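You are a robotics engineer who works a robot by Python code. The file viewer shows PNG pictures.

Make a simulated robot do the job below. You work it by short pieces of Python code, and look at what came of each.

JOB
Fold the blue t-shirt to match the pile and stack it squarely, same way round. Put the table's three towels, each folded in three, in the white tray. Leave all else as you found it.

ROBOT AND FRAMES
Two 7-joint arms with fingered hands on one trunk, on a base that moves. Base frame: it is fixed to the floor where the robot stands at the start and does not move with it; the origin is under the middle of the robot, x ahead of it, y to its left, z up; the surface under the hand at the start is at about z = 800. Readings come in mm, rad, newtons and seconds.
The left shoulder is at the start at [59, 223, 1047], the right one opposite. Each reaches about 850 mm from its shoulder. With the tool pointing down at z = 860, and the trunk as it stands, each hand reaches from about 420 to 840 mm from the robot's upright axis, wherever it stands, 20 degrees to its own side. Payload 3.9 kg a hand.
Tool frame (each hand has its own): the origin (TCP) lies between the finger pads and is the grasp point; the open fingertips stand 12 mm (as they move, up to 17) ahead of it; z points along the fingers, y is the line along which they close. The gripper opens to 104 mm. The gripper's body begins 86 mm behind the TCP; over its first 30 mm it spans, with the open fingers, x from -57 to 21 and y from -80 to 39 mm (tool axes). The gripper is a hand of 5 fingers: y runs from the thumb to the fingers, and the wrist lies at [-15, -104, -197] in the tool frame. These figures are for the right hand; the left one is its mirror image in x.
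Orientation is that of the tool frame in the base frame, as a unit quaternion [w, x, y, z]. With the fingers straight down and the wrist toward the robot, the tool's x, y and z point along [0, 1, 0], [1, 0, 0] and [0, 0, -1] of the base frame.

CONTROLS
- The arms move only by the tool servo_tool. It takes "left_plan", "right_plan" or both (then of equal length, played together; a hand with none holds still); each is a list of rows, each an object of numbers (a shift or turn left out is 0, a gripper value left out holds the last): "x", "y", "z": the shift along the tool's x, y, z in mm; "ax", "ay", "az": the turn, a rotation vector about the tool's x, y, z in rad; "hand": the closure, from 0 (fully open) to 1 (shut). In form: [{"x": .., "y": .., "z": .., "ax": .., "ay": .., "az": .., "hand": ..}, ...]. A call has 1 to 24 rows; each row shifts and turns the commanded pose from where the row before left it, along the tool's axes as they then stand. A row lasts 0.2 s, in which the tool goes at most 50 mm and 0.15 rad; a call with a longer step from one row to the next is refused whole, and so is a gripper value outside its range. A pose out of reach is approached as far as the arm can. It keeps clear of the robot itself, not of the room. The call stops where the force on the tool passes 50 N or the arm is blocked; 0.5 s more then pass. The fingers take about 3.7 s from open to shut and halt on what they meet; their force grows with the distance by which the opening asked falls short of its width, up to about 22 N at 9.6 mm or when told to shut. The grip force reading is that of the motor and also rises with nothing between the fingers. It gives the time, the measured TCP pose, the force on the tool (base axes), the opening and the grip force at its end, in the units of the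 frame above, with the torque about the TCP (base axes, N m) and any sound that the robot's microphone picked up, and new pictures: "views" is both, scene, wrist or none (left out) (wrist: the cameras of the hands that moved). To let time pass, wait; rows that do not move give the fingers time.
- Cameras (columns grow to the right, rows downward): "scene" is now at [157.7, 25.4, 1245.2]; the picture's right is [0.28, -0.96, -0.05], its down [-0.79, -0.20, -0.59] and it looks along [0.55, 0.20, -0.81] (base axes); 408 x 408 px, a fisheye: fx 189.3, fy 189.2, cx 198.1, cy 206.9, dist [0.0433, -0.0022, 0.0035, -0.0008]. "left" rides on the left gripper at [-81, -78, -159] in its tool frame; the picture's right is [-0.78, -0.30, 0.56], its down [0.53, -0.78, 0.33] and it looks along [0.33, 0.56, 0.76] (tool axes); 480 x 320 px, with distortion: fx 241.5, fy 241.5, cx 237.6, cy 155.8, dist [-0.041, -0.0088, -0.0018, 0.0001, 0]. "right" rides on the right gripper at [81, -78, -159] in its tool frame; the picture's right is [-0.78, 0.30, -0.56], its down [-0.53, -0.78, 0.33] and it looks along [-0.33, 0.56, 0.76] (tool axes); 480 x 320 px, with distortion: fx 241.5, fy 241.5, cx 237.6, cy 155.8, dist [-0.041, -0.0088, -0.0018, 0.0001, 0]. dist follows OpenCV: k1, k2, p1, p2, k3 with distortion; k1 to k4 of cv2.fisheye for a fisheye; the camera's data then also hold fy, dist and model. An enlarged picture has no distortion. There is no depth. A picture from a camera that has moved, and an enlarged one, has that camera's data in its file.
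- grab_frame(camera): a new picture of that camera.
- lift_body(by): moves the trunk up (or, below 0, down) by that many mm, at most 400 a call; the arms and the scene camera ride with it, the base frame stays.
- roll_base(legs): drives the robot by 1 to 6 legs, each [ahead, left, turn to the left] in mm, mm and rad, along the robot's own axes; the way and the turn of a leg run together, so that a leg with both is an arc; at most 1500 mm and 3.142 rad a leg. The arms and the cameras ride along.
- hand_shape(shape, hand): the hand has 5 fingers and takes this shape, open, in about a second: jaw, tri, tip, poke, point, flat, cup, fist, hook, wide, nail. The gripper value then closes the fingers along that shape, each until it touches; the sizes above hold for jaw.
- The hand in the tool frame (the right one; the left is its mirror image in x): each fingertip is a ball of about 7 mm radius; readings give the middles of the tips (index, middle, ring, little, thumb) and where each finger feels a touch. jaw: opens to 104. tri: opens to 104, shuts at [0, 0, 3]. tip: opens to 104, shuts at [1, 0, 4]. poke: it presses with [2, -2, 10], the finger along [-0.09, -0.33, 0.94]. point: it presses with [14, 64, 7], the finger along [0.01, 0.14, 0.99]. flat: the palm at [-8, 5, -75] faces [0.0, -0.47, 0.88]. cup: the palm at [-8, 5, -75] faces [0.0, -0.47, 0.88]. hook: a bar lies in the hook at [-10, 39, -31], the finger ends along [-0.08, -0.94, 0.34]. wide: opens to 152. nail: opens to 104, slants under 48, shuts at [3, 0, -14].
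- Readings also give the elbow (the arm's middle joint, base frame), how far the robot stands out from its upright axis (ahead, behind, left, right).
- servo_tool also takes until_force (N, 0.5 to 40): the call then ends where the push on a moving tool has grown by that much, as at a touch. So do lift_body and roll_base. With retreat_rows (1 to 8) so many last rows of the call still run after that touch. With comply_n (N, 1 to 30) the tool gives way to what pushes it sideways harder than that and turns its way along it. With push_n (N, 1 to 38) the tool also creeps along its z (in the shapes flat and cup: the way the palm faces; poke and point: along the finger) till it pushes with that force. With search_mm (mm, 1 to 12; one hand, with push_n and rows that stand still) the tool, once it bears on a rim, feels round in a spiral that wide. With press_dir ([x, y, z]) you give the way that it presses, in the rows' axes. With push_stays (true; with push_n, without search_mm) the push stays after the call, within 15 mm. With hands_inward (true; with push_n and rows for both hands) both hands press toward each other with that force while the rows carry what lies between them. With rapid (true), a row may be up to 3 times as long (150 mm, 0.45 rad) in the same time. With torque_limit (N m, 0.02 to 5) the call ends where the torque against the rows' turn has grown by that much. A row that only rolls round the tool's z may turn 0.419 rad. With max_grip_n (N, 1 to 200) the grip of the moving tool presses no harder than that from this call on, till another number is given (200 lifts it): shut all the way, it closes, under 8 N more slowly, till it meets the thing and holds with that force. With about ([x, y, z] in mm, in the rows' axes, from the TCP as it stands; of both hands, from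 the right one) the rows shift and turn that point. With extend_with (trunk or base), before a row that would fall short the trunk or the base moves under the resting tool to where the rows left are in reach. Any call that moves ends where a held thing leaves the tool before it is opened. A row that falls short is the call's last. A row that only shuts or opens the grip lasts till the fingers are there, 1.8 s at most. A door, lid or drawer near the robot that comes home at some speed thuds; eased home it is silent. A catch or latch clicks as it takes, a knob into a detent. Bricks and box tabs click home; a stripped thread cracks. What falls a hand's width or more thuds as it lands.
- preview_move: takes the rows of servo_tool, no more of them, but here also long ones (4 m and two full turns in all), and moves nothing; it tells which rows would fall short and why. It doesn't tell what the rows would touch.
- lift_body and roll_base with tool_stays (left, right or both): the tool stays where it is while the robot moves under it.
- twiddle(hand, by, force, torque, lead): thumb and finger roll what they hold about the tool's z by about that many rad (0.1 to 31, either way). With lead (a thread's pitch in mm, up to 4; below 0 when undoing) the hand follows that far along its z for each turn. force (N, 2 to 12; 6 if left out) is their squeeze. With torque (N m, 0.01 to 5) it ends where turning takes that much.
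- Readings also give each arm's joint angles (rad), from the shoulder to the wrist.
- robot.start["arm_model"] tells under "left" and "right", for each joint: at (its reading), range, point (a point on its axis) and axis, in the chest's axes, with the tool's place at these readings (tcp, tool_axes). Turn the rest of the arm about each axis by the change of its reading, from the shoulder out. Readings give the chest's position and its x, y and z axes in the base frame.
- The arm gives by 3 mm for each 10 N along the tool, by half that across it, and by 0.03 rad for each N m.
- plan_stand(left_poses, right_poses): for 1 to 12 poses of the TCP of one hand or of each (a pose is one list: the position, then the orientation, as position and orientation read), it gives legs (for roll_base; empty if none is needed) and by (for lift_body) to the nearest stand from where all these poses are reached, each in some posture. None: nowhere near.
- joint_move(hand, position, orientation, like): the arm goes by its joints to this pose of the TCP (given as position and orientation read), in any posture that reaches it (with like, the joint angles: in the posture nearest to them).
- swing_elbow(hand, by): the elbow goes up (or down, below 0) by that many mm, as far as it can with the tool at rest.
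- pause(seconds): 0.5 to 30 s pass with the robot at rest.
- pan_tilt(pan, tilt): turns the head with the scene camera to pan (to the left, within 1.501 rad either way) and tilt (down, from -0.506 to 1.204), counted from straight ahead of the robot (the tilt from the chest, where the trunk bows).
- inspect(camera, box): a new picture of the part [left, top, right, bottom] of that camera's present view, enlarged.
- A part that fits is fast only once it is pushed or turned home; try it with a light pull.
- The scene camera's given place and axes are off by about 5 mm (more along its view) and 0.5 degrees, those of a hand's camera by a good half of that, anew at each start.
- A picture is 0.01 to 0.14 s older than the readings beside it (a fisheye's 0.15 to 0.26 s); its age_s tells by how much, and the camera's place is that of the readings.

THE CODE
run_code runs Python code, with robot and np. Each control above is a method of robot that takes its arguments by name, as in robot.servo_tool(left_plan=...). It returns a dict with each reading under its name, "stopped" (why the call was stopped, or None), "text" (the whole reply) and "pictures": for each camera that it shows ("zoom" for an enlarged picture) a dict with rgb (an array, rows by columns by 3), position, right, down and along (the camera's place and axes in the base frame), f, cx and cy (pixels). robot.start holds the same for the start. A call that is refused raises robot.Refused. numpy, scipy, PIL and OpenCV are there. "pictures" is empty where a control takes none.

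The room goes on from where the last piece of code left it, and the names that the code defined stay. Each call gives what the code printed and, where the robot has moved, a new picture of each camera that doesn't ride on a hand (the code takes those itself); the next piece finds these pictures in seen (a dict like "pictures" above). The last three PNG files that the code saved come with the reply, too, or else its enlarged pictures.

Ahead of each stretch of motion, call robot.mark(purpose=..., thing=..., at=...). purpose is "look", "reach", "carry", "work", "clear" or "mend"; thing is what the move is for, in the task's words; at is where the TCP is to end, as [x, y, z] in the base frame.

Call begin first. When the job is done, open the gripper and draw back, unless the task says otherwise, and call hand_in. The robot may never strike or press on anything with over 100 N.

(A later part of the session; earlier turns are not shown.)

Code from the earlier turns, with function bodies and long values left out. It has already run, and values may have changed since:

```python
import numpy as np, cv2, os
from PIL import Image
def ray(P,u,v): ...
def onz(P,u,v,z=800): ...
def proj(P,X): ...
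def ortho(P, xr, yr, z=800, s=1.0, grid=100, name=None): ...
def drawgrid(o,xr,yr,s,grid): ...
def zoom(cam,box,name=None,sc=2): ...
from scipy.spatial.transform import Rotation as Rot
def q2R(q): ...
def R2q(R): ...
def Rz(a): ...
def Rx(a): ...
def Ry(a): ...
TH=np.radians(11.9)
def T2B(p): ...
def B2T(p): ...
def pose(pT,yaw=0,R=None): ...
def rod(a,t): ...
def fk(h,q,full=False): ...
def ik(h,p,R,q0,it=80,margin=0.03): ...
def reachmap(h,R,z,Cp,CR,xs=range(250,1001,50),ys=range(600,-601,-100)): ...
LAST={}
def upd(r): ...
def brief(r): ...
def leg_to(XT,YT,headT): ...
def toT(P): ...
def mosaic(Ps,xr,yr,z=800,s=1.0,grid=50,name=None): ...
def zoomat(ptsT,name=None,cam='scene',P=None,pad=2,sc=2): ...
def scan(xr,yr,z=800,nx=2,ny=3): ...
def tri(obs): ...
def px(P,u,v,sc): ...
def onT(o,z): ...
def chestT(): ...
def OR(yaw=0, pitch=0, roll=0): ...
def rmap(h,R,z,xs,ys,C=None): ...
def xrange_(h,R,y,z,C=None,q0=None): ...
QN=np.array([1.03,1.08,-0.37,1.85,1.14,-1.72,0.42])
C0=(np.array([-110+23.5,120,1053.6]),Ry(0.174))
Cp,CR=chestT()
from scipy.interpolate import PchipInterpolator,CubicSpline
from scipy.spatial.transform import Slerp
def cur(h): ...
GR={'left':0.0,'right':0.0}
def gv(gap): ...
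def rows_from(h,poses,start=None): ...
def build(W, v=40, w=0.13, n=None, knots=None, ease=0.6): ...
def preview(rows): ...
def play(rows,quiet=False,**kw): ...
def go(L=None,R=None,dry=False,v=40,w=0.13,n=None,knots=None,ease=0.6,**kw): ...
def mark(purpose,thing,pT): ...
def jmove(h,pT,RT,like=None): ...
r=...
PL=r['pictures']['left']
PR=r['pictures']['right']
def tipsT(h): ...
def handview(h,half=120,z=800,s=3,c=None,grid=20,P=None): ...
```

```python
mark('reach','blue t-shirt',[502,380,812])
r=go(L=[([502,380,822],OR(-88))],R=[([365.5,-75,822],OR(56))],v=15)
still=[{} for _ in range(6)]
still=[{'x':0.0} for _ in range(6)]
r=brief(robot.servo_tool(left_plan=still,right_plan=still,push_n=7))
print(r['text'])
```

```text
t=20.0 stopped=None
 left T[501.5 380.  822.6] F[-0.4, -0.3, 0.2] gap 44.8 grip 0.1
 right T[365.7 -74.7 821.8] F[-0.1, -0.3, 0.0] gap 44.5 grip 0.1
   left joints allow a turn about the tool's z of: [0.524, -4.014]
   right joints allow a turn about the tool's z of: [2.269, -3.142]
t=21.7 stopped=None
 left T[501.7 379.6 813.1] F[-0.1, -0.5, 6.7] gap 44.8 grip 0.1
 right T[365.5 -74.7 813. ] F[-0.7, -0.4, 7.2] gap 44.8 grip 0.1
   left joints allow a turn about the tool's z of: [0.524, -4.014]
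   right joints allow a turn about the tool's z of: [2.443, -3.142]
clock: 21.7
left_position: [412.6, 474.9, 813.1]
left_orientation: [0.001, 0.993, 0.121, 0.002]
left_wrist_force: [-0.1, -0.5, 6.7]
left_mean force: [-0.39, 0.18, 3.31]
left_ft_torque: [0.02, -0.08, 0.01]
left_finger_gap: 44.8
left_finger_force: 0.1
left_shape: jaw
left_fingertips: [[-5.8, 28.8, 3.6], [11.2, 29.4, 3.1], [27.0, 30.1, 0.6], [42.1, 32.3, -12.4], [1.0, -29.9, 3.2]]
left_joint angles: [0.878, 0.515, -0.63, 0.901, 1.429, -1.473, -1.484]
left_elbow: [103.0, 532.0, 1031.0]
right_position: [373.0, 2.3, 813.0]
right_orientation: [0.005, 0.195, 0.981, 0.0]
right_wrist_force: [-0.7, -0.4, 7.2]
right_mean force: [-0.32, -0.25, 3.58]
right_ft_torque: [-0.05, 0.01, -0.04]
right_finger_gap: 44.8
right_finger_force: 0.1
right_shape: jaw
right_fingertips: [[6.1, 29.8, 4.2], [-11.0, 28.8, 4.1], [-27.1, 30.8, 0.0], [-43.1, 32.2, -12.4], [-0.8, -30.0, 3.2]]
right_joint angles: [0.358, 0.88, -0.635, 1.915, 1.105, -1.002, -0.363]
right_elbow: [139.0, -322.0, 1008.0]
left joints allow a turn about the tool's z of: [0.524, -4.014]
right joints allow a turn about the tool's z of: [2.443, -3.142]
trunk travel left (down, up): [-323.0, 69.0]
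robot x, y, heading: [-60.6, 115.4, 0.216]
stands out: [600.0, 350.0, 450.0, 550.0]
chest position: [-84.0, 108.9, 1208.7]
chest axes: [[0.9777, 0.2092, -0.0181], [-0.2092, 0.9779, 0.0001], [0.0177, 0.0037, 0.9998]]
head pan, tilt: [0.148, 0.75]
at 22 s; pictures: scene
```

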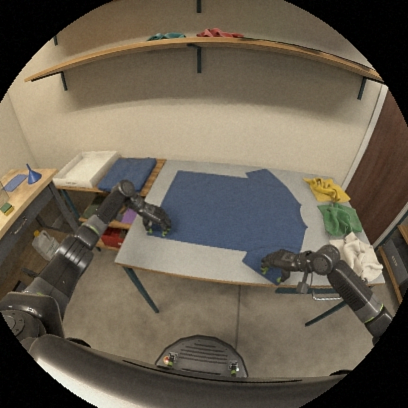

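```python
def pinch(hands,shift=0.5,push=7,n=11,gend=1.0,**kw):
    plans={}
    for h in hands:
        g0=GR[h];gap=LAST[h+'_finger_gap'];sh=shift[h] if isinstance(shift,dict) else shift
        plans[h+'_plan']=[dict(y=round(sh*(gap-3)/n,3),hand=round(g0+(gend-g0)*(i+1)/n,4)) for i in range(n)]+[dict(x=0.0,hand=gend)]*2
        GR[h]=gend
    if push: kw['push_n']=push
    return brief(robot.servo_tool(**plans,**kw))
def wrist(name='w.png',box={'left':[150,110,390,300],'right':[90,110,330,300]},hands=('left','right')):
    ims=[]
    for h in hands:
        Z=zoom(h,box[h]);im=Image.fromarray(Z['rgb']);ims.append(np.array(im.resize((int(im.width*560/im.height),560),Image.LANCZOS)))
    Image.fromarray(np.hstack(ims)).save(name)
r=pinch(['left','right'])
print(r['left_fingertips'],r['right_fingertips'])
wrist()
```

```text
t=25.4 stopped=None
 left T[502.9 359.6 812.1] F[0.3, 2.0, 8.5] gap 7.2 grip 21.5
 right T[377.9 -57.7 812.3] F[-0.3, -1.6, 7.3] gap 4.6 grip 22.4
   left joints allow a turn about the tool's z of: [0.524, -4.014]
   right joints allow a turn about the tool's z of: [2.269, -3.142]
[[-7.3, 9.0, 3.4], [11.0, 7.4, 2.9], [27.5, 6.3, 0.0], [43.3, 7.4, -12.5], [-1.2, -4.2, 1.6]] [[6.0, 7.8, 3.1], [-10.9, 6.2, 1.8], [-27.2, 4.0, 0.3], [-42.9, 5.9, -11.8], [1.4, -5.4, 1.0]]
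at 26 s; pictures: scene, w.png
```

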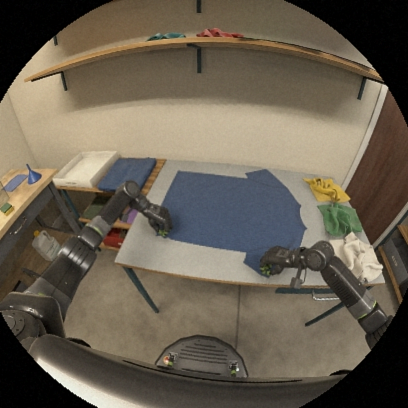

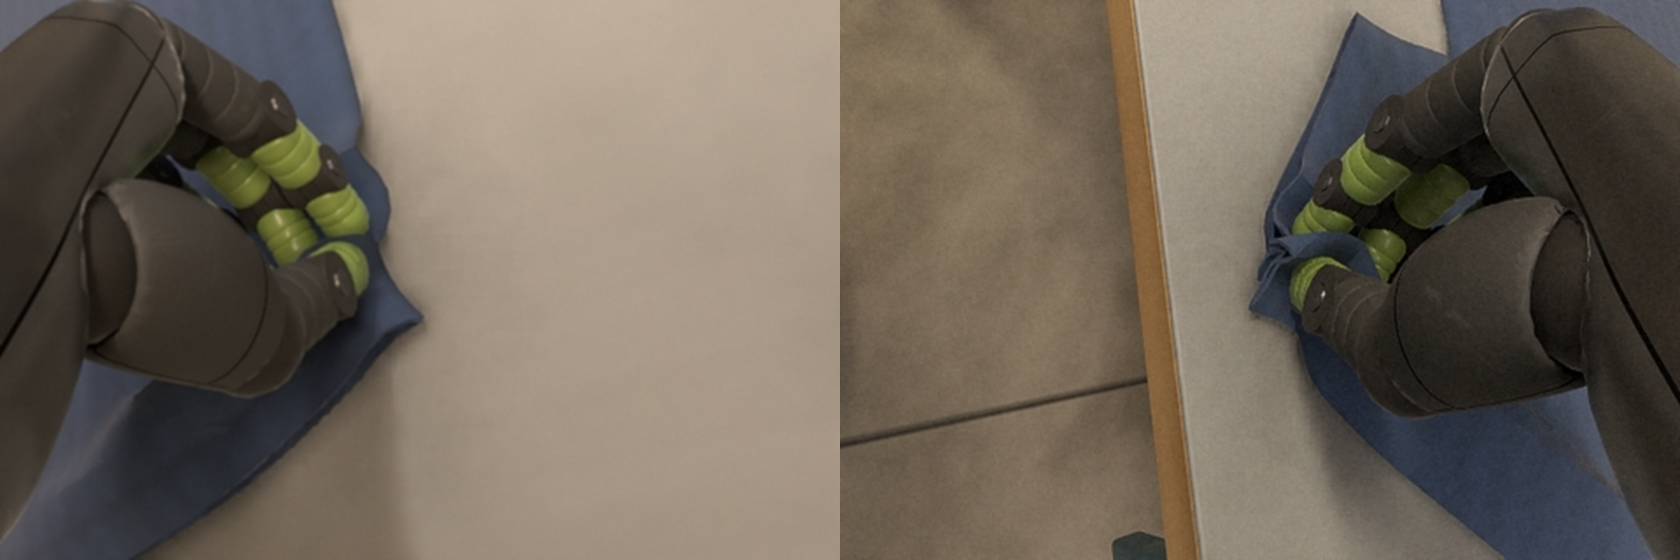

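```python
Lw=[([498,360,832],OR(-88)),([340,360,850],OR(-88))];Rw=[([373,-58,835],OR(56)),([228,-58,895],OR(56))]
go(L=Lw,R=Rw,v=20,dry=True)
mark('work','blue t-shirt',[340,360,850])
r=go(L=Lw,R=Rw,v=20)
M=scan((200,1000),(-350,520),nx=2,ny=3)
_=mosaic(M,(150,1120),(-450,560),801,1.0,name='o1.png')
Z=zoom('scene',[130,160,330,320],'z1.png',2.5)
```

```text
12 rows: every row is in reach
left fingertips at the last pose, as now bent (base frame): [[253.0, 412.0, 843.0], [269.0, 417.0, 844.0], [285.0, 424.0, 846.0], [301.0, 426.0, 858.0], [256.0, 427.0, 845.0]]
right fingertips at the last pose, as now bent (base frame): [[230.0, 0.0, 888.0], [246.0, -8.0, 890.0], [260.0, -17.0, 892.0], [276.0, -21.0, 904.0], [230.0, -15.0, 891.0]]
t=29.1 stopped=None
 left T[339.1 360.8 846.2] F[-0.1, -0.4, -0.3] gap 4.6 grip 22.1
 right T[226.7 -58.  892.5] F[0.2, 0.3, -0.1] gap 0.8 grip 22.1
   left joints allow a turn about the tool's z of: [2.618, -2.793]
   right joints allow a turn about the tool's z of: [0.0, -4.363]
at 29 s; pictures: scene, o1.png, z1.png
```

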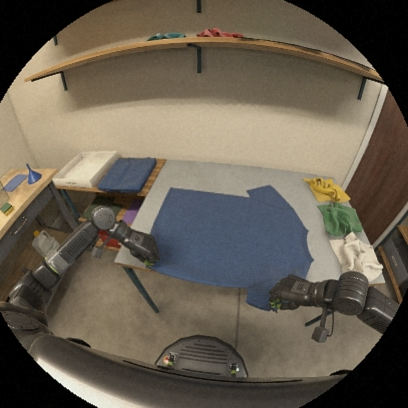

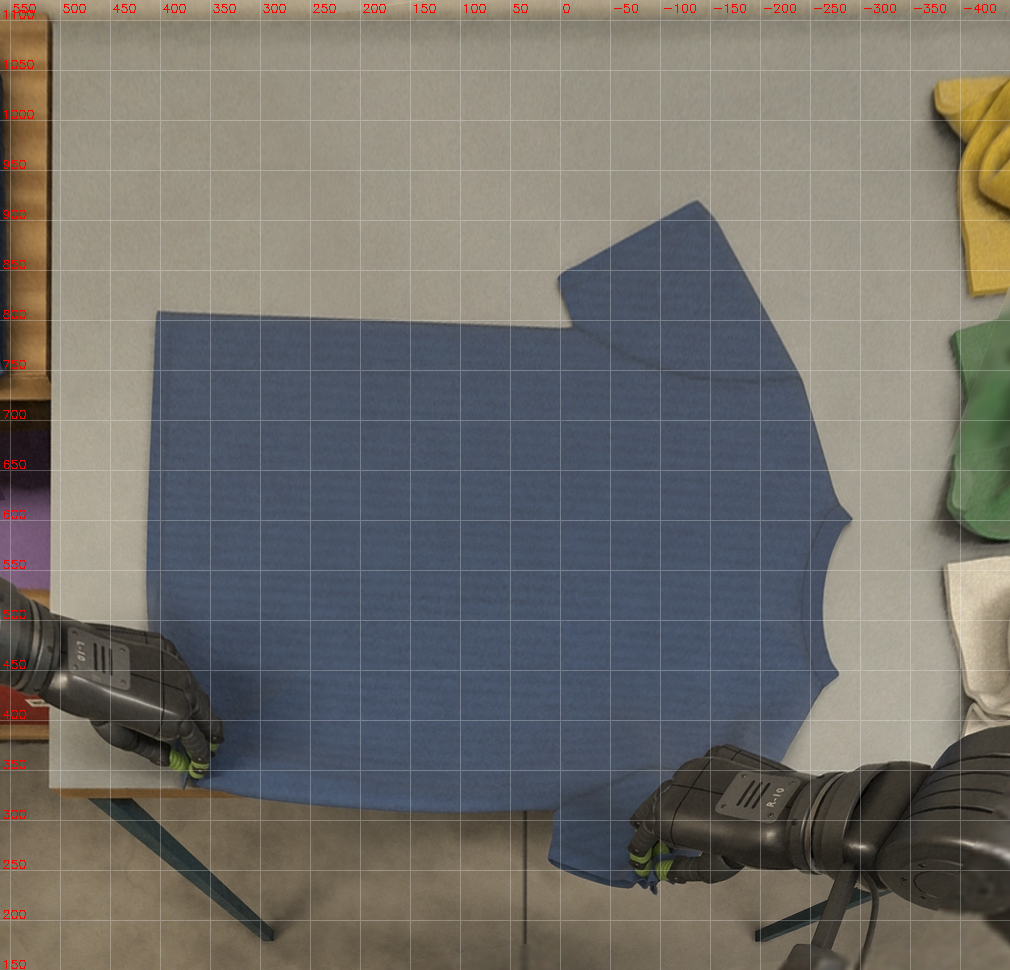

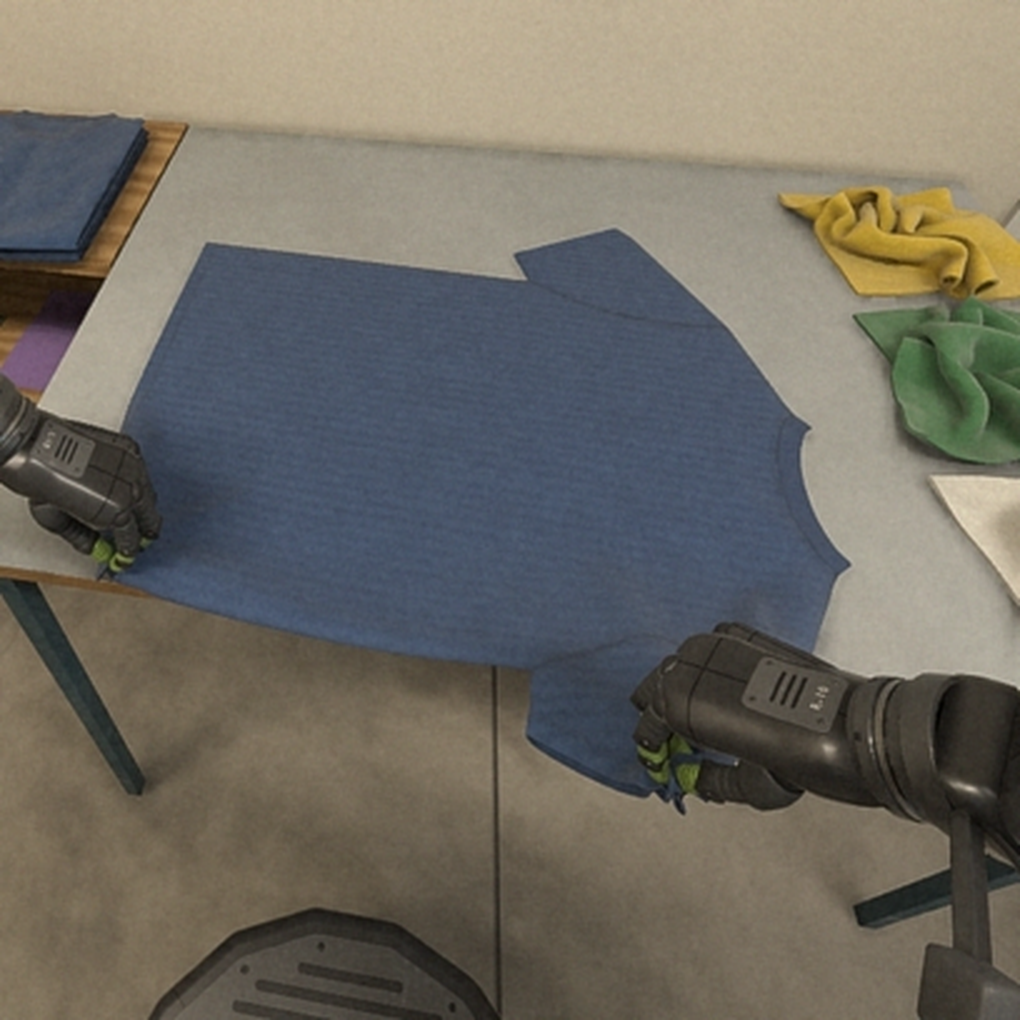

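```python
Lw=[([375,362,880]),([420,363,892]),([455,362,880])];Rw=[([300,-62,960]),([398,-70,985]),([470,-74,960])]
Lw=[(p,OR(-88)) for p in Lw];Rw=[(p,OR(56)) for p in Rw]
go(L=Lw,R=Rw,v=25,dry=True)
mark('work','blue t-shirt',[515,355,820])
r=go(L=Lw,R=Rw,v=25)
Z=zoom('scene',[130,160,330,320],'z1.png',2.5)
a=robot.grab_frame(camera='left')['pictures']['left'];b=robot.grab_frame(camera='right')['pictures']['right']
Image.fromarray(np.hstack([a['rgb'],b['rgb']])).resize((1680,560),Image.LANCZOS).save('w.png')
```

```text
13 rows: every row is in reach
left fingertips at the last pose, as now bent (base frame): [[368.0, 436.0, 876.0], [383.0, 442.0, 878.0], [398.0, 450.0, 880.0], [414.0, 452.0, 892.0], [370.0, 451.0, 879.0]]
right fingertips at the last pose, as now bent (base frame): [[474.0, 35.0, 956.0], [487.0, 25.0, 957.0], [501.0, 17.0, 959.0], [515.0, 12.0, 972.0], [474.0, 21.0, 959.0]]
t=33.2 stopped=None
 left T[455.7 361.3 879.5] F[-0.2, -0.7, -0.4] gap 4.6 grip 21.8
 right T[469.9 -73.5 959.5] F[0.0, -0.2, 0.1] gap 0.8 grip 21.8
   left joints allow a turn about the tool's z of: [2.094, -3.142]
   right joints allow a turn about the tool's z of: [3.142, -2.618]
at 36 s; pictures: scene, z1.png, w.png
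```

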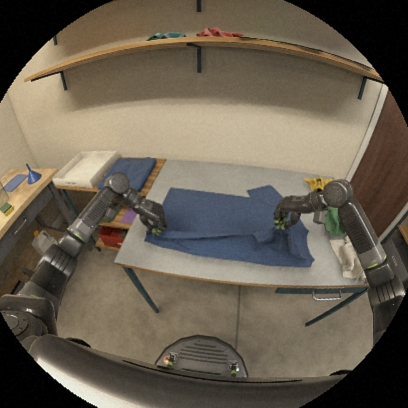

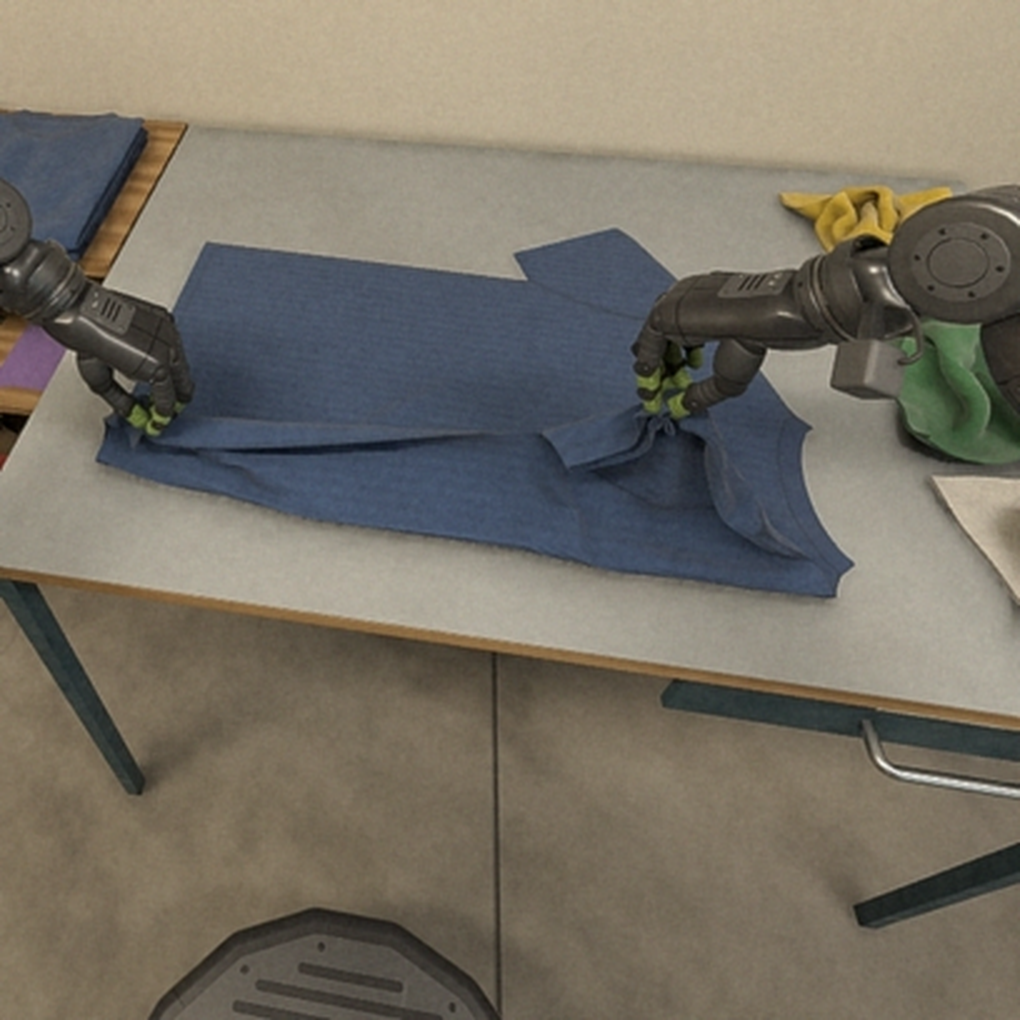

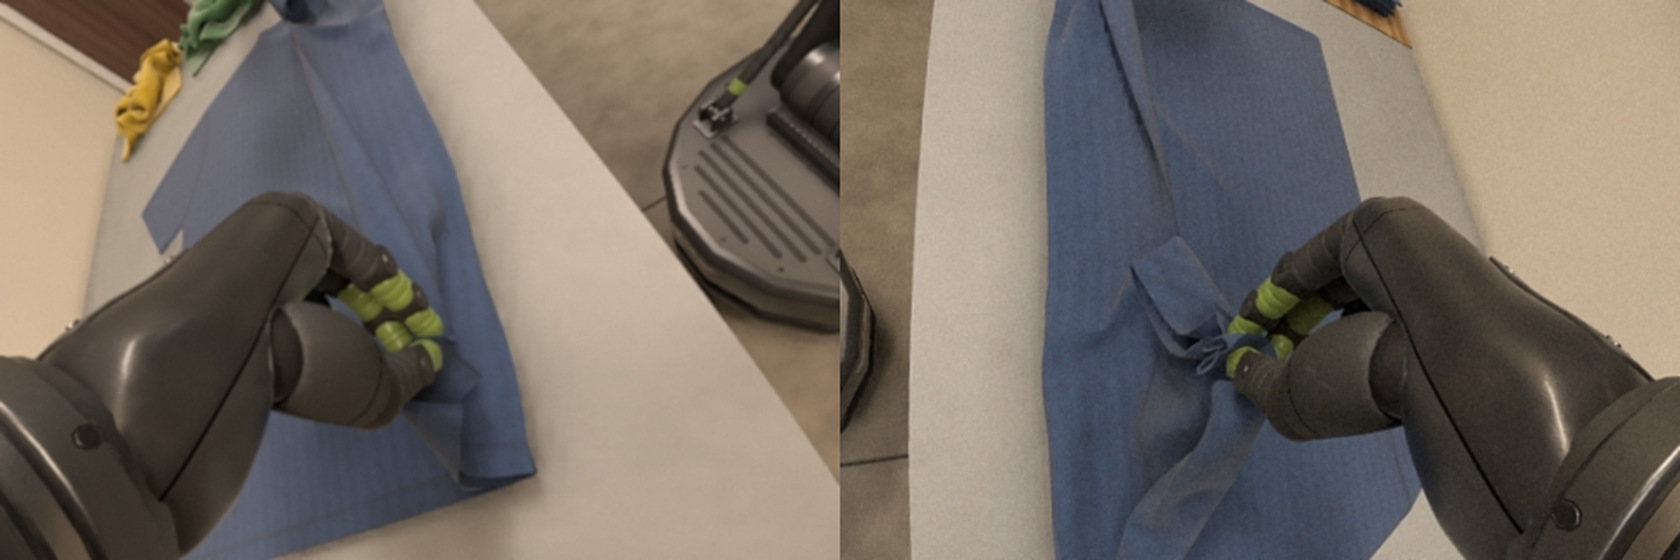

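```python
M=scan((330,900),(-330,470),nx=2,ny=3)
_=mosaic(M,(300,950),(-380,520),803,1.6,name='o1.png')
Z=zoom('scene',[140,205,220,265],'z1.png',2.5)
Z=zoom('scene',[235,205,320,275],'z2.png',2.5)
```

```text
at 46 s; pictures: o1.png, z1.png, z2.png
```

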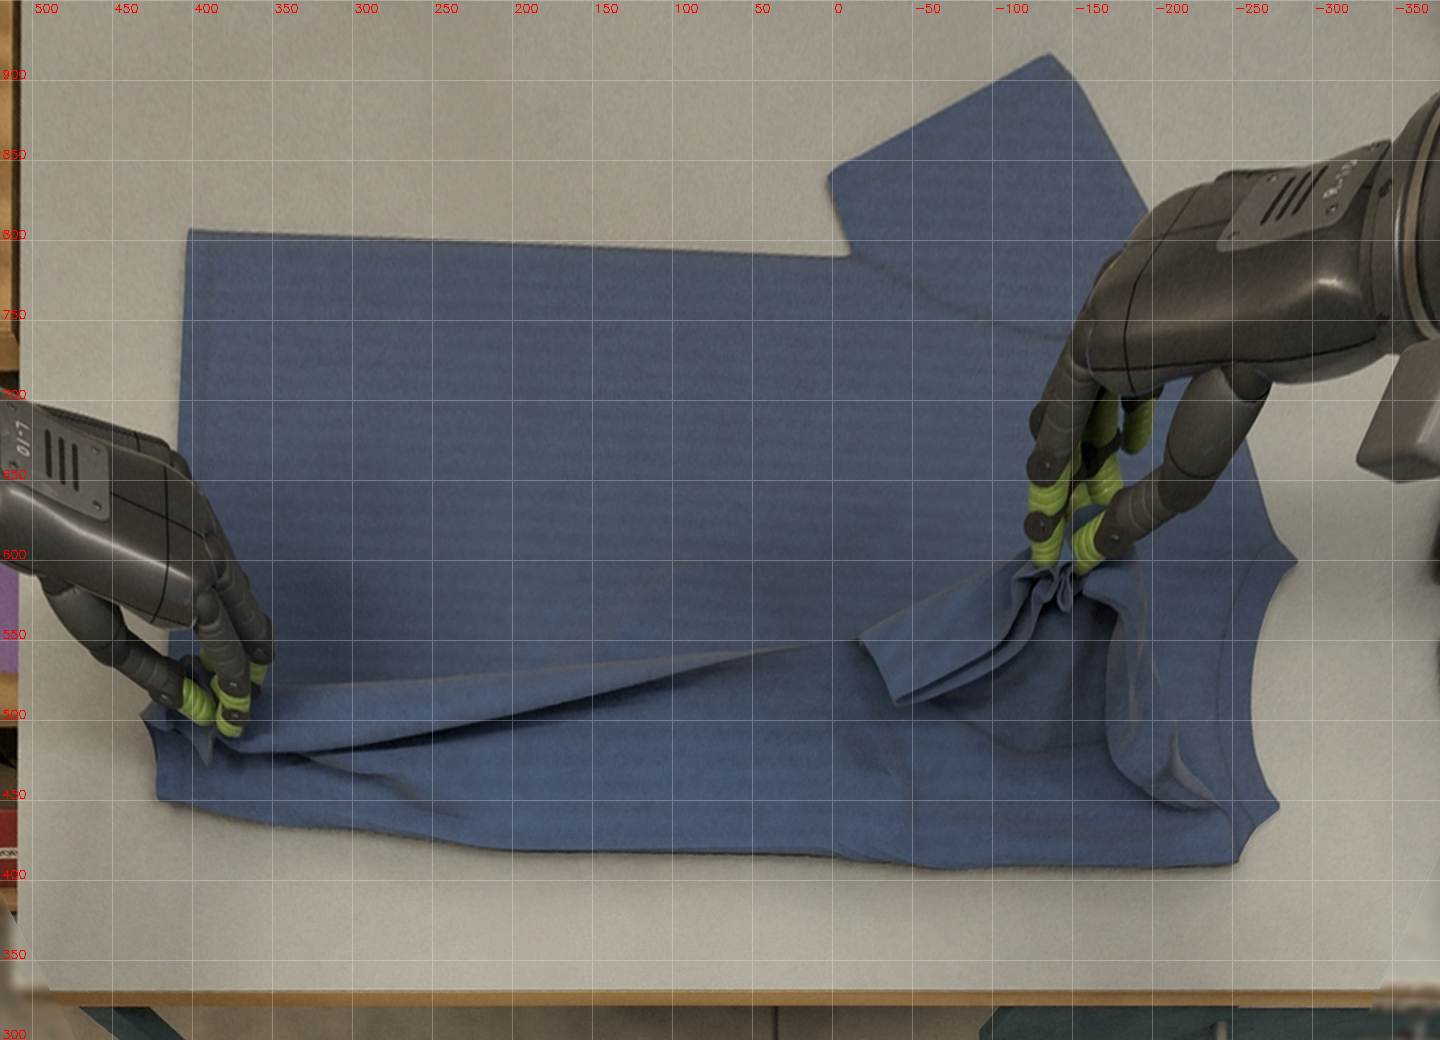

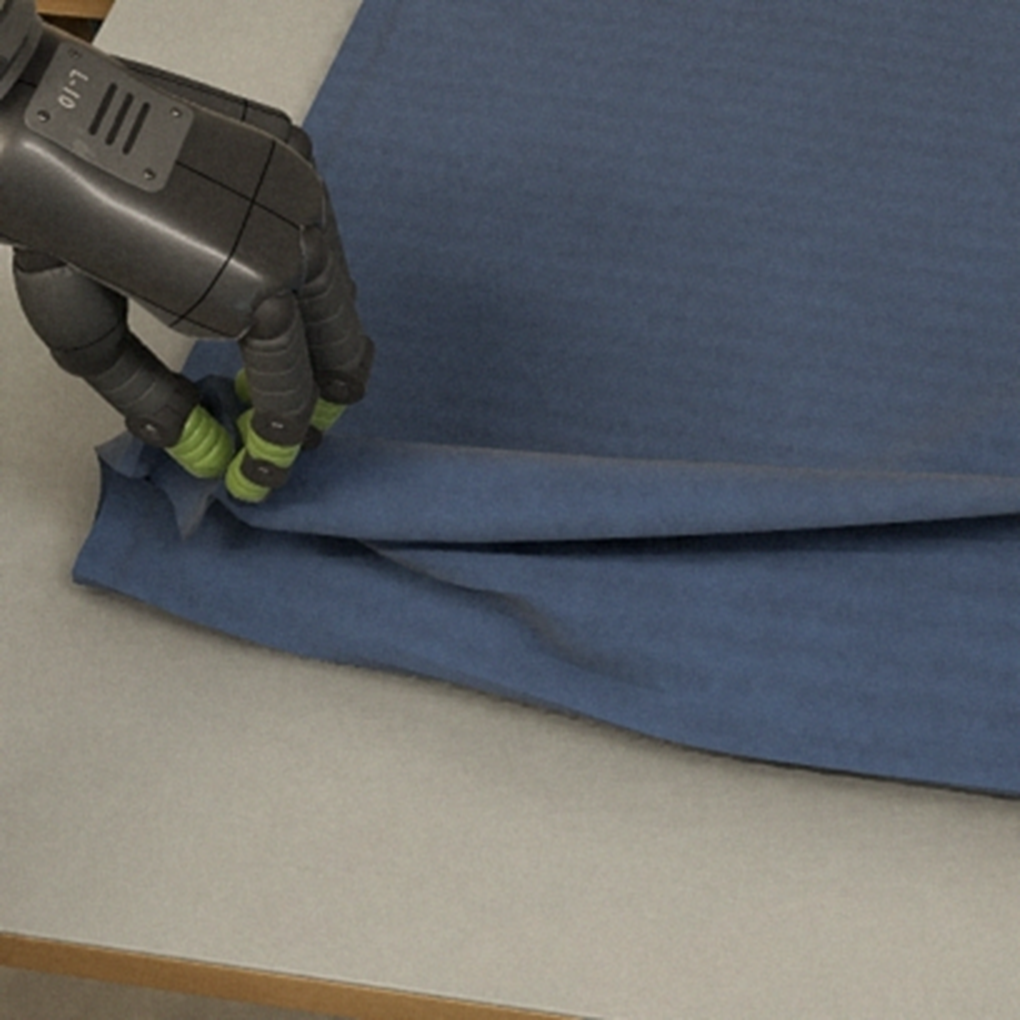

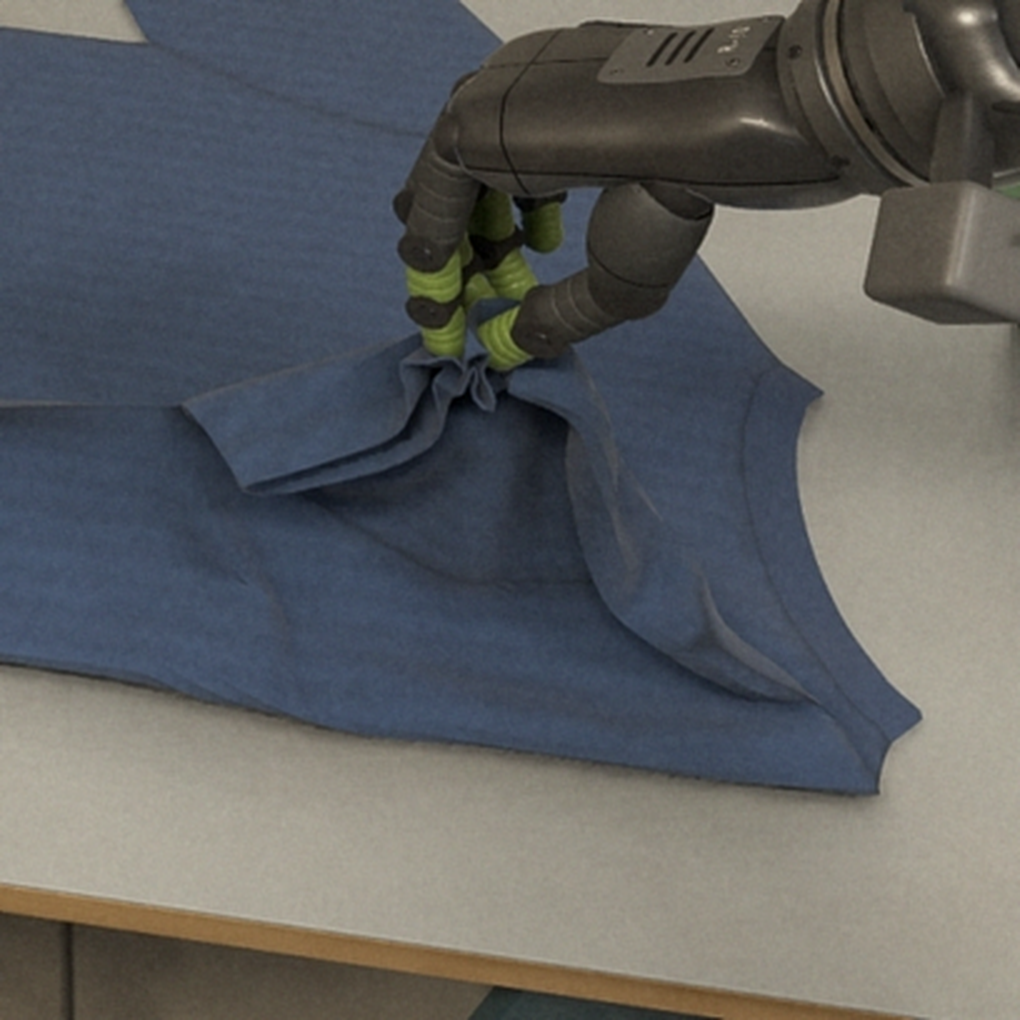

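```python
TOFF={'left':np.array([35,5,5.]),'right':np.array([-35,5,5.])}
def tet(h,t,R): return np.array(t,float)-R@TOFF[h]
def simulate(poses,C=None,verbose=True):
    Cp,CR=C or chestT()
    for h,ps in poses.items():
        q=np.array(LAST[h+'_joint angles']);out=[]
        for p,R,g in ps:
            q,e,er=ik(h,CR.T@(p-Cp),CR.T@R,q,60)
            _,_,pts,_=fk(h,q,True);pts=pts@CR.T+Cp
            out.append((e,er,pts[3],pts[5],q.copy()))
        print(h,'max err %.1f %.3f'%(max(o[0] for o in out),max(o[1] for o in out)),'min elbow z %.0f'%min(o[2][2] for o in out),'min wrist z %.0f'%min(o[3][2] for o in out),'end elbow',np.round(out[-1][2]),'end wrist',np.round(out[-1][3]),'q',np.round(out[-1][4],2))
def flipR(h,R0,ang,twist):
    # turn over about world Y by ang, then twist about the ridge (tool x)
    s=1 if h=='left' else -1
    return Ry(np.radians(ang))@R0@Rx(np.radians(twist))
for ang in(90,115,130):
  for tw in(45,70,90):
    RL=Rx(np.radians(12))@flipR('left',OR(-88),ang,-tw);RR=flipR('right',OR(56),ang,-tw)
    print(ang,tw,'zL',np.round(RL[:,2],2),'zR',np.round(RR[:,2],2))
    simulate({'left':[(tet('left',[462,360,842],RL),RL,None)],'right':[(tet('right',[535,-95,870],RR),RR,None)]})
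```

```text
90 45 zL [-0.71 -0.69 -0.17] zR [-0.71  0.59 -0.4 ]
left max err 28.6 0.013 min elbow z 1040 min wrist z 936 end elbow [ 230.  475. 1040.] end wrist [500. 564. 936.] q [ 0.94  0.43 -0.4   0.36  1.79 -1.87 -0.38]
right max err 40.3 0.029 min elbow z 1121 min wrist z 1028 end elbow [ 288. -178. 1121.] end wrist [ 564. -259. 1028.] q [ 1.26  0.28 -0.62  0.06  1.57 -1.73 -0.36]
90 70 zL [-0.34 -0.91 -0.23] zR [-0.34  0.78 -0.53]
left max err 0.0 0.000 min elbow z 977 min wrist z 916 end elbow [137. 516. 977.] end wrist [428. 576. 916.] q [ 0.55  0.56 -0.25  0.91  1.97 -1.4  -0.18]
right max err 0.0 0.000 min elbow z 1019 min wrist z 1014 end elbow [ 199. -257. 1019.] end wrist [ 501. -272. 1014.] q [ 0.81  0.53 -0.44  0.93  1.64 -1.3   0.02]
90 90 zL [-0.   -0.97 -0.24] zR [-0.    0.83 -0.56]
left max err 0.1 0.000 min elbow z 944 min wrist z 910 end elbow [ 52. 526. 944.] end wrist [353. 552. 910.] q [ 0.22  0.59 -0.11  1.33  1.97 -0.96 -0.08]
right max err 0.0 0.000 min elbow z 976 min wrist z 1000 end elbow [ 125. -282.  976.] end wrist [ 426. -251. 1000.] q [ 0.5   0.61 -0.32  1.37  1.5  -0.89  0.24]
115 45 zL [-0.65 -0.75  0.12] zR [-0.81  0.59 -0.06]
left max err 47.8 0.022 min elbow z 1032 min wrist z 921 end elbow [ 224.  476. 1032.] end wrist [490. 568. 921.] q [ 0.9   0.43 -0.36  0.36  1.81 -1.89  0.05]
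right max err 95.3 0.088 min elbow z 1120 min wrist z 1024 end elbow [ 287. -178. 1120.] end wrist [ 563. -261. 1024.] q [ 1.26  0.28 -0.64  0.06  1.55 -1.93 -0.02]
115 70 zL [-0.32 -0.94 -0.08] zR [-0.53  0.78 -0.33]
left max err 0.0 0.000 min elbow z 988 min wrist z 928 end elbow [152. 516. 988.] end wrist [443. 574. 928.] q [ 0.61  0.56 -0.31  0.87  1.87 -1.41  0.26]
right max err 8.9 0.008 min elbow z 1122 min wrist z 1027 end elbow [ 287. -180. 1122.] end wrist [ 563. -263. 1027.] q [ 1.26  0.28 -0.57  0.06  1.54 -1.56 -0.05]
115 90 zL [-0.01 -0.97 -0.24] zR [-0.24  0.83 -0.51]
left max err 0.1 0.000 min elbow z 968 min wrist z 953 end elbow [ 72. 549. 968.] end wrist [374. 542. 953.] q [ 0.31  0.68 -0.24  1.39  1.71 -0.95  0.57]
right max err 0.1 0.000 min elbow z 1014 min wrist z 1034 end elbow [ 188. -265. 1014.] end wrist [ 491. -251. 1034.] q [ 0.77  0.55 -0.45  1.09  1.43 -1.23  0.54]
130 45 zL [-0.56 -0.78  0.28] zR [-0.8   0.59  0.15]
left max err 54.9 0.024 min elbow z 1026 min wrist z 908 end elbow [ 218.  476. 1026.] end wrist [482. 571. 908.] q [ 0.87  0.43 -0.34  0.36  1.83 -1.9   0.3 ]
right max err 112.5 0.161 min elbow z 1114 min wrist z 1015 end elbow [ 286. -178. 1114.] end wrist [ 560. -261. 1015.] q [ 1.24  0.28 -0.75  0.06  1.7  -1.98  0.2 ]
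130 70 zL [-0.28 -0.96 -0.  ] zR [-0.6   0.78 -0.18]
left max err 0.0 0.000 min elbow z 995 min wrist z 931 end elbow [164. 513. 995.] end wrist [454. 573. 931.] q [ 0.67  0.55 -0.35  0.81  1.82 -1.45  0.5 ]
right max err 44.7 0.033 min elbow z 1118 min wrist z 1021 end elbow [ 286. -180. 1118.] end wrist [ 561. -263. 1021.] q [ 1.25  0.28 -0.6   0.06  1.5  -1.69  0.19]
130 90 zL [-0.02 -0.97 -0.23] zR [-0.36  0.83 -0.43]
left max err 0.0 0.000 min elbow z 980 min wrist z 973 end elbow [ 93. 552. 980.] end wrist [396. 538. 973.] q [ 0.41  0.7  -0.31  1.36  1.6  -1.06  0.89]
right max err 0.0 0.000 min elbow z 1047 min wrist z 1040 end elbow [ 232. -237. 1047.] end wrist [ 535. -251. 1040.] q [ 0.96  0.47 -0.52  0.78  1.42 -1.42  0.59]
at 46 s; pictures: none, as the robot has not moved
```

```python
RLf=Rx(np.radians(18))@flipR('left',OR(-88),118,-90);RRf=flipR('right',OR(56),122,-90)
def sl(Ra,Rb,f): return Slerp([0,1],Rot.from_matrix(np.array([Ra,Rb])))(f).as_matrix()
RL0=OR(-88);RR0=OR(56)
def kf(h,t,f):
    R=sl(RL0,RLf,f) if h=='left' else sl(RR0,RRf,f)
    return (tet(h,t,R),R)
def handlow(h,p,R):
    s=1 if h=='left' else -1
    pts=np.array([[43,8,-12],[52,35,-50],[58,39,-86],[58,-80,-100],[-21,39,-100],[28,8,7],[0,-8,10],[0,-50,-40]],float);pts[:,0]*=s
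    return (pts@R.T+p)[:,2].min()
Lw=[kf('left',[452,360,884],.2),kf('left',[388,360,856],.45)];Rw=[kf('right',[432,-92,982],.2),kf('right',[352,-88,952],.45)]
Lw2=[kf('left',[420,360,855],.75),kf('left',[450,358,850],1)];Rw2=[kf('right',[440,-92,937],.75),kf('right',[530,-97,875],1)]
for a,b in zip(Lw+Lw2,Rw+Rw2): print(np.round(a[0]),round(handlow('left',*a)),np.round(b[0]),round(handlow('right',*b)))
go(L=Lw+Lw2,R=Rw+Rw2,v=25,dry=True)
mark('mend','blue t-shirt',Lw[-1][0])
r=go(L=Lw,R=Rw,v=25)
def look(xr=(330,900),yr=(-330,470),z=803,s=1.6,nx=2,ny=3,name='o1.png',pad=30,grid=50):
    global M
    M=scan(xr,yr,z,nx,ny);mosaic(M,(xr[0]-pad,xr[1]+pad),(yr[0]-pad,yr[1]+pad),z,s,grid=grid,name=name)
look()
```

```text
[420. 353. 898.] 884 [406. -71. 995.] 982
[366. 345. 880.] 859 [337. -64. 973.] 953
[417. 345. 887.] 857 [440. -70. 965.] 939
[462. 351. 883.] 841 [543. -82. 905.] 873
21 rows: every row is in reach
left fingertips at the last pose, as now bent (base frame): [[391.0, 437.0, 882.0], [381.0, 441.0, 870.0], [368.0, 445.0, 859.0], [360.0, 460.0, 849.0], [376.0, 436.0, 885.0]]
right fingertips at the last pose, as now bent (base frame): [[556.0, 40.0, 902.0], [548.0, 28.0, 894.0], [542.0, 15.0, 885.0], [544.0, -3.0, 880.0], [545.0, 32.0, 907.0]]
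t=52.0 stopped=None
 left T[365.1 345.5 880.8] F[-0.3, 0.3, -0.5] gap 1.9 grip 21.7
 right T[336.7 -64.4 974.4] F[-0.4, 0.2, -0.4] gap 0.8 grip 22.2
   left joints allow a turn about the tool's z of: [2.443, -3.84]
   right joints allow a turn about the tool's z of: [2.618, -3.316]
at 52 s; pictures: scene, o1.png
```

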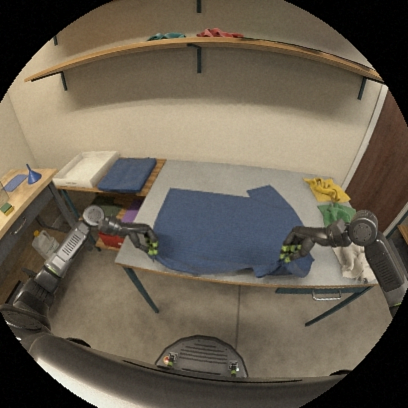

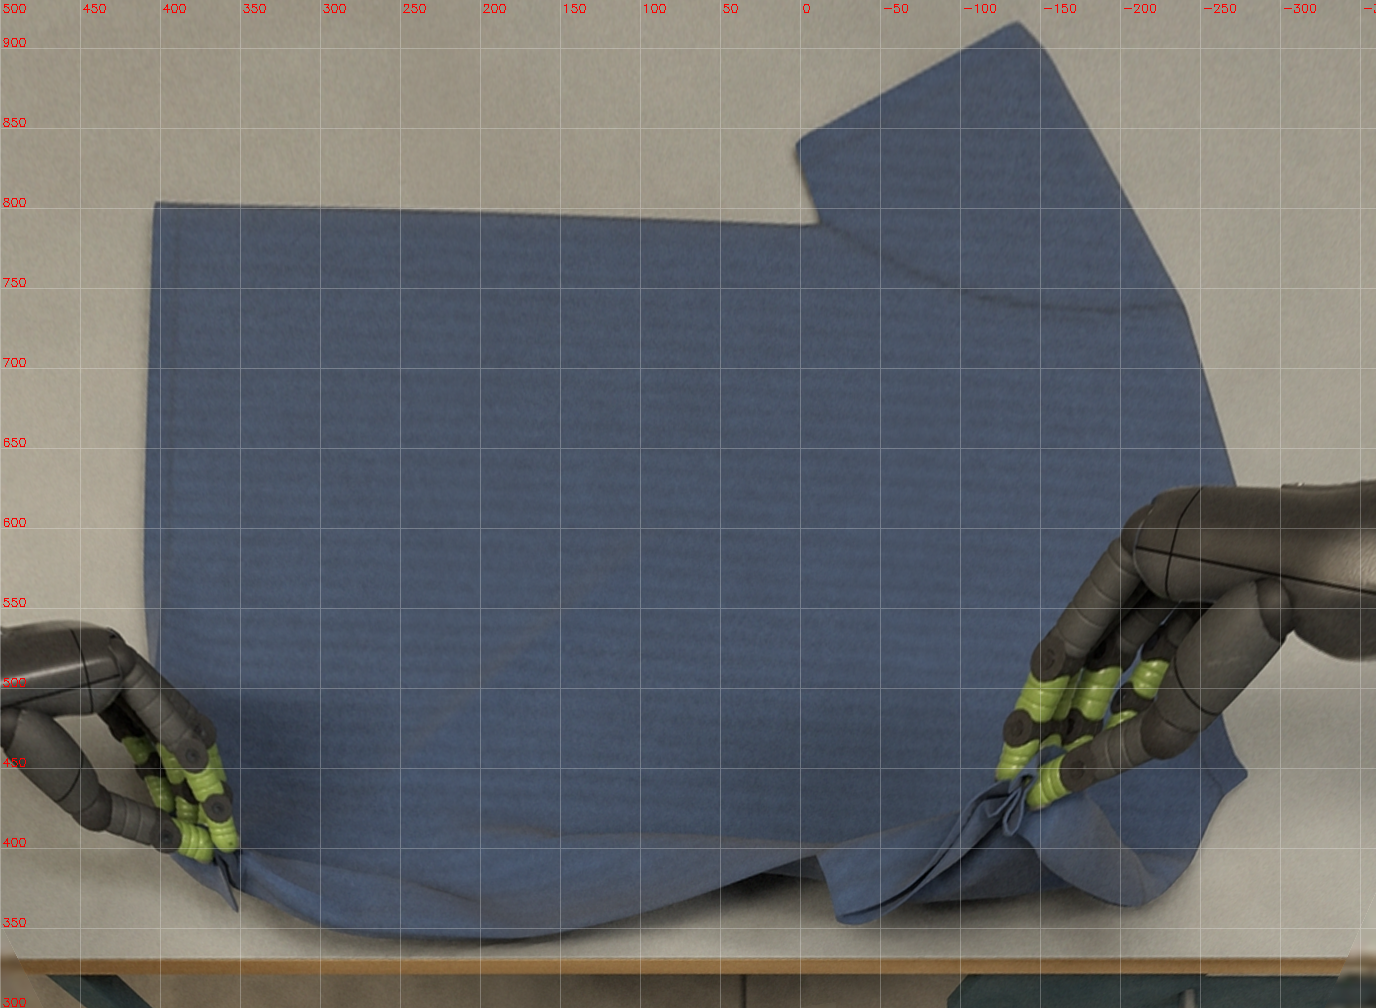

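```python
Lw2=[kf('left',[412,377,848],.8),kf('left',[440,368,842],1)];Rw2=[kf('right',[425,-97,935],.8),kf('right',[510,-100,885],1)]
mark('work','blue t-shirt',Lw2[-1][0])
r=go(L=Lw2,R=Rw2,v=22)
look()
Z=zoom('scene',[130,160,330,320],'z1.png',2.5)
```

```text
t=55.2 stopped=None
 left T[452.9 360.9 874.2] F[-0.1, 0.7, -0.7] gap 0.8 grip 22.1
 right T[522.7 -83.9 912.9] F[-0.8, 0.4, -0.9] gap 0.8 grip 22.0
   left joints allow a turn about the tool's z of: [1.745, -2.094]
   right joints allow a turn about the tool's z of: [1.222, -1.222]
at 56 s; pictures: scene, o1.png, z1.png
```

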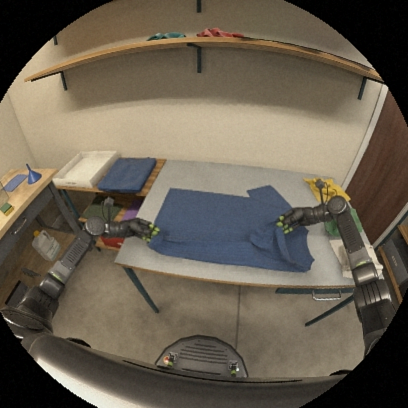

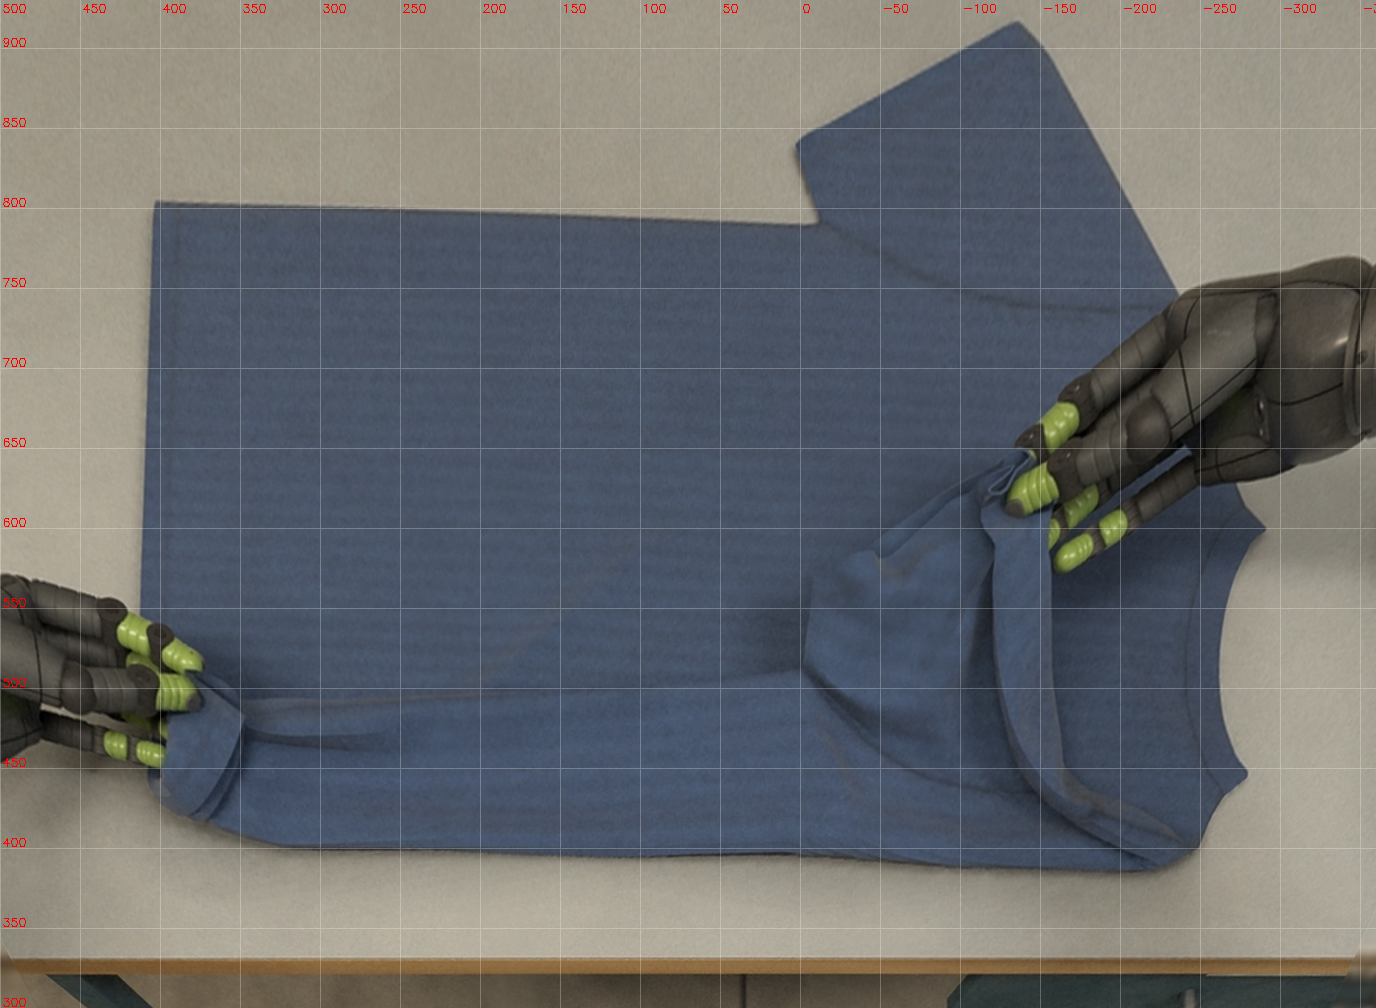

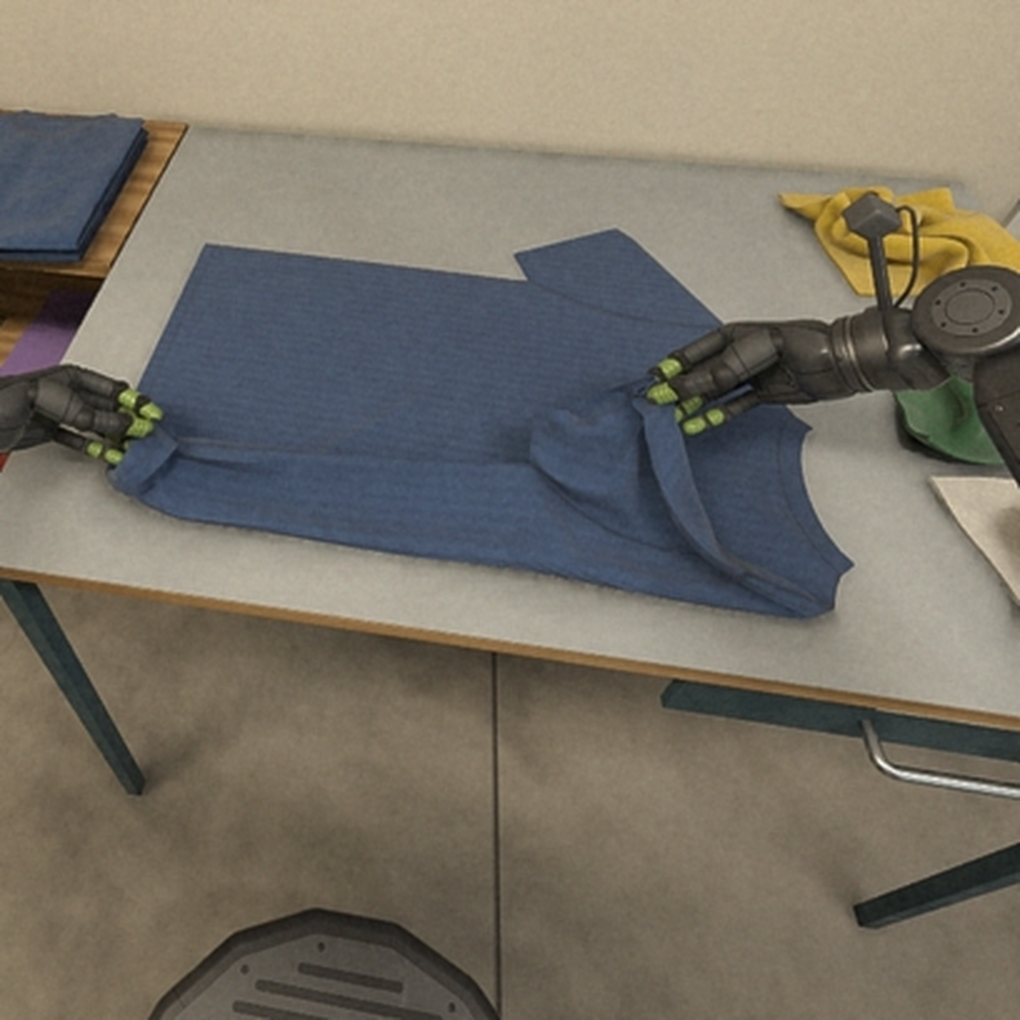

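```python
RLg=Rx(np.radians(20))@flipR('left',OR(-88),138,-90);RRg=flipR('right',OR(56),132,-90)
pl=np.array([488,368,858.]);pr=np.array([560,-95,872.])
print(handlow('left',pl,RLg),handlow('right',pr,RRg))
go(L=[(pl,RLg)],R=[(pr,RRg)],v=12,dry=True)
mark('work','blue t-shirt',pl)
r=go(L=[(pl,RLg)],R=[(pr,RRg)],v=12,w=0.08)
look()
a=robot.grab_frame(camera='left')['pictures']['left'];b=robot.grab_frame(camera='right')['pictures']['right']
def both(name='w.png'):
    a=robot.grab_frame(camera='left')['pictures']['left'];b=robot.grab_frame(camera='right')['pictures']['right']
    Image.fromarray(np.hstack([a['rgb'],b['rgb']])).resize((1680,560),Image.LANCZOS).save(name);return a,b
_=both()
```

```text
819.690518226159 837.3215553374661
6 rows: every row is in reach
left fingertips at the last pose, as now bent (base frame): [[414.0, 459.0, 859.0], [399.0, 462.0, 844.0], [381.0, 464.0, 841.0], [368.0, 477.0, 835.0], [399.0, 459.0, 860.0]]
right fingertips at the last pose, as now bent (base frame): [[574.0, 30.0, 868.0], [565.0, 18.0, 861.0], [558.0, 5.0, 855.0], [559.0, -14.0, 850.0], [564.0, 22.0, 875.0]]
t=57.4 stopped=None
 left T[487.5 368.  858.7] F[0.2, 0.5, -0.5] gap 0.4 grip 22.3
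 right T[560.8 -95.6 872.3] F[-0.6, 0.8, -0.6] gap 0.8 grip 22.3
   left joints allow a turn about the tool's z of: [1.571, -1.396]
   right joints allow a turn about the tool's z of: [0.349, -0.349]
at 58 s; pictures: scene, o1.png, w.png
```

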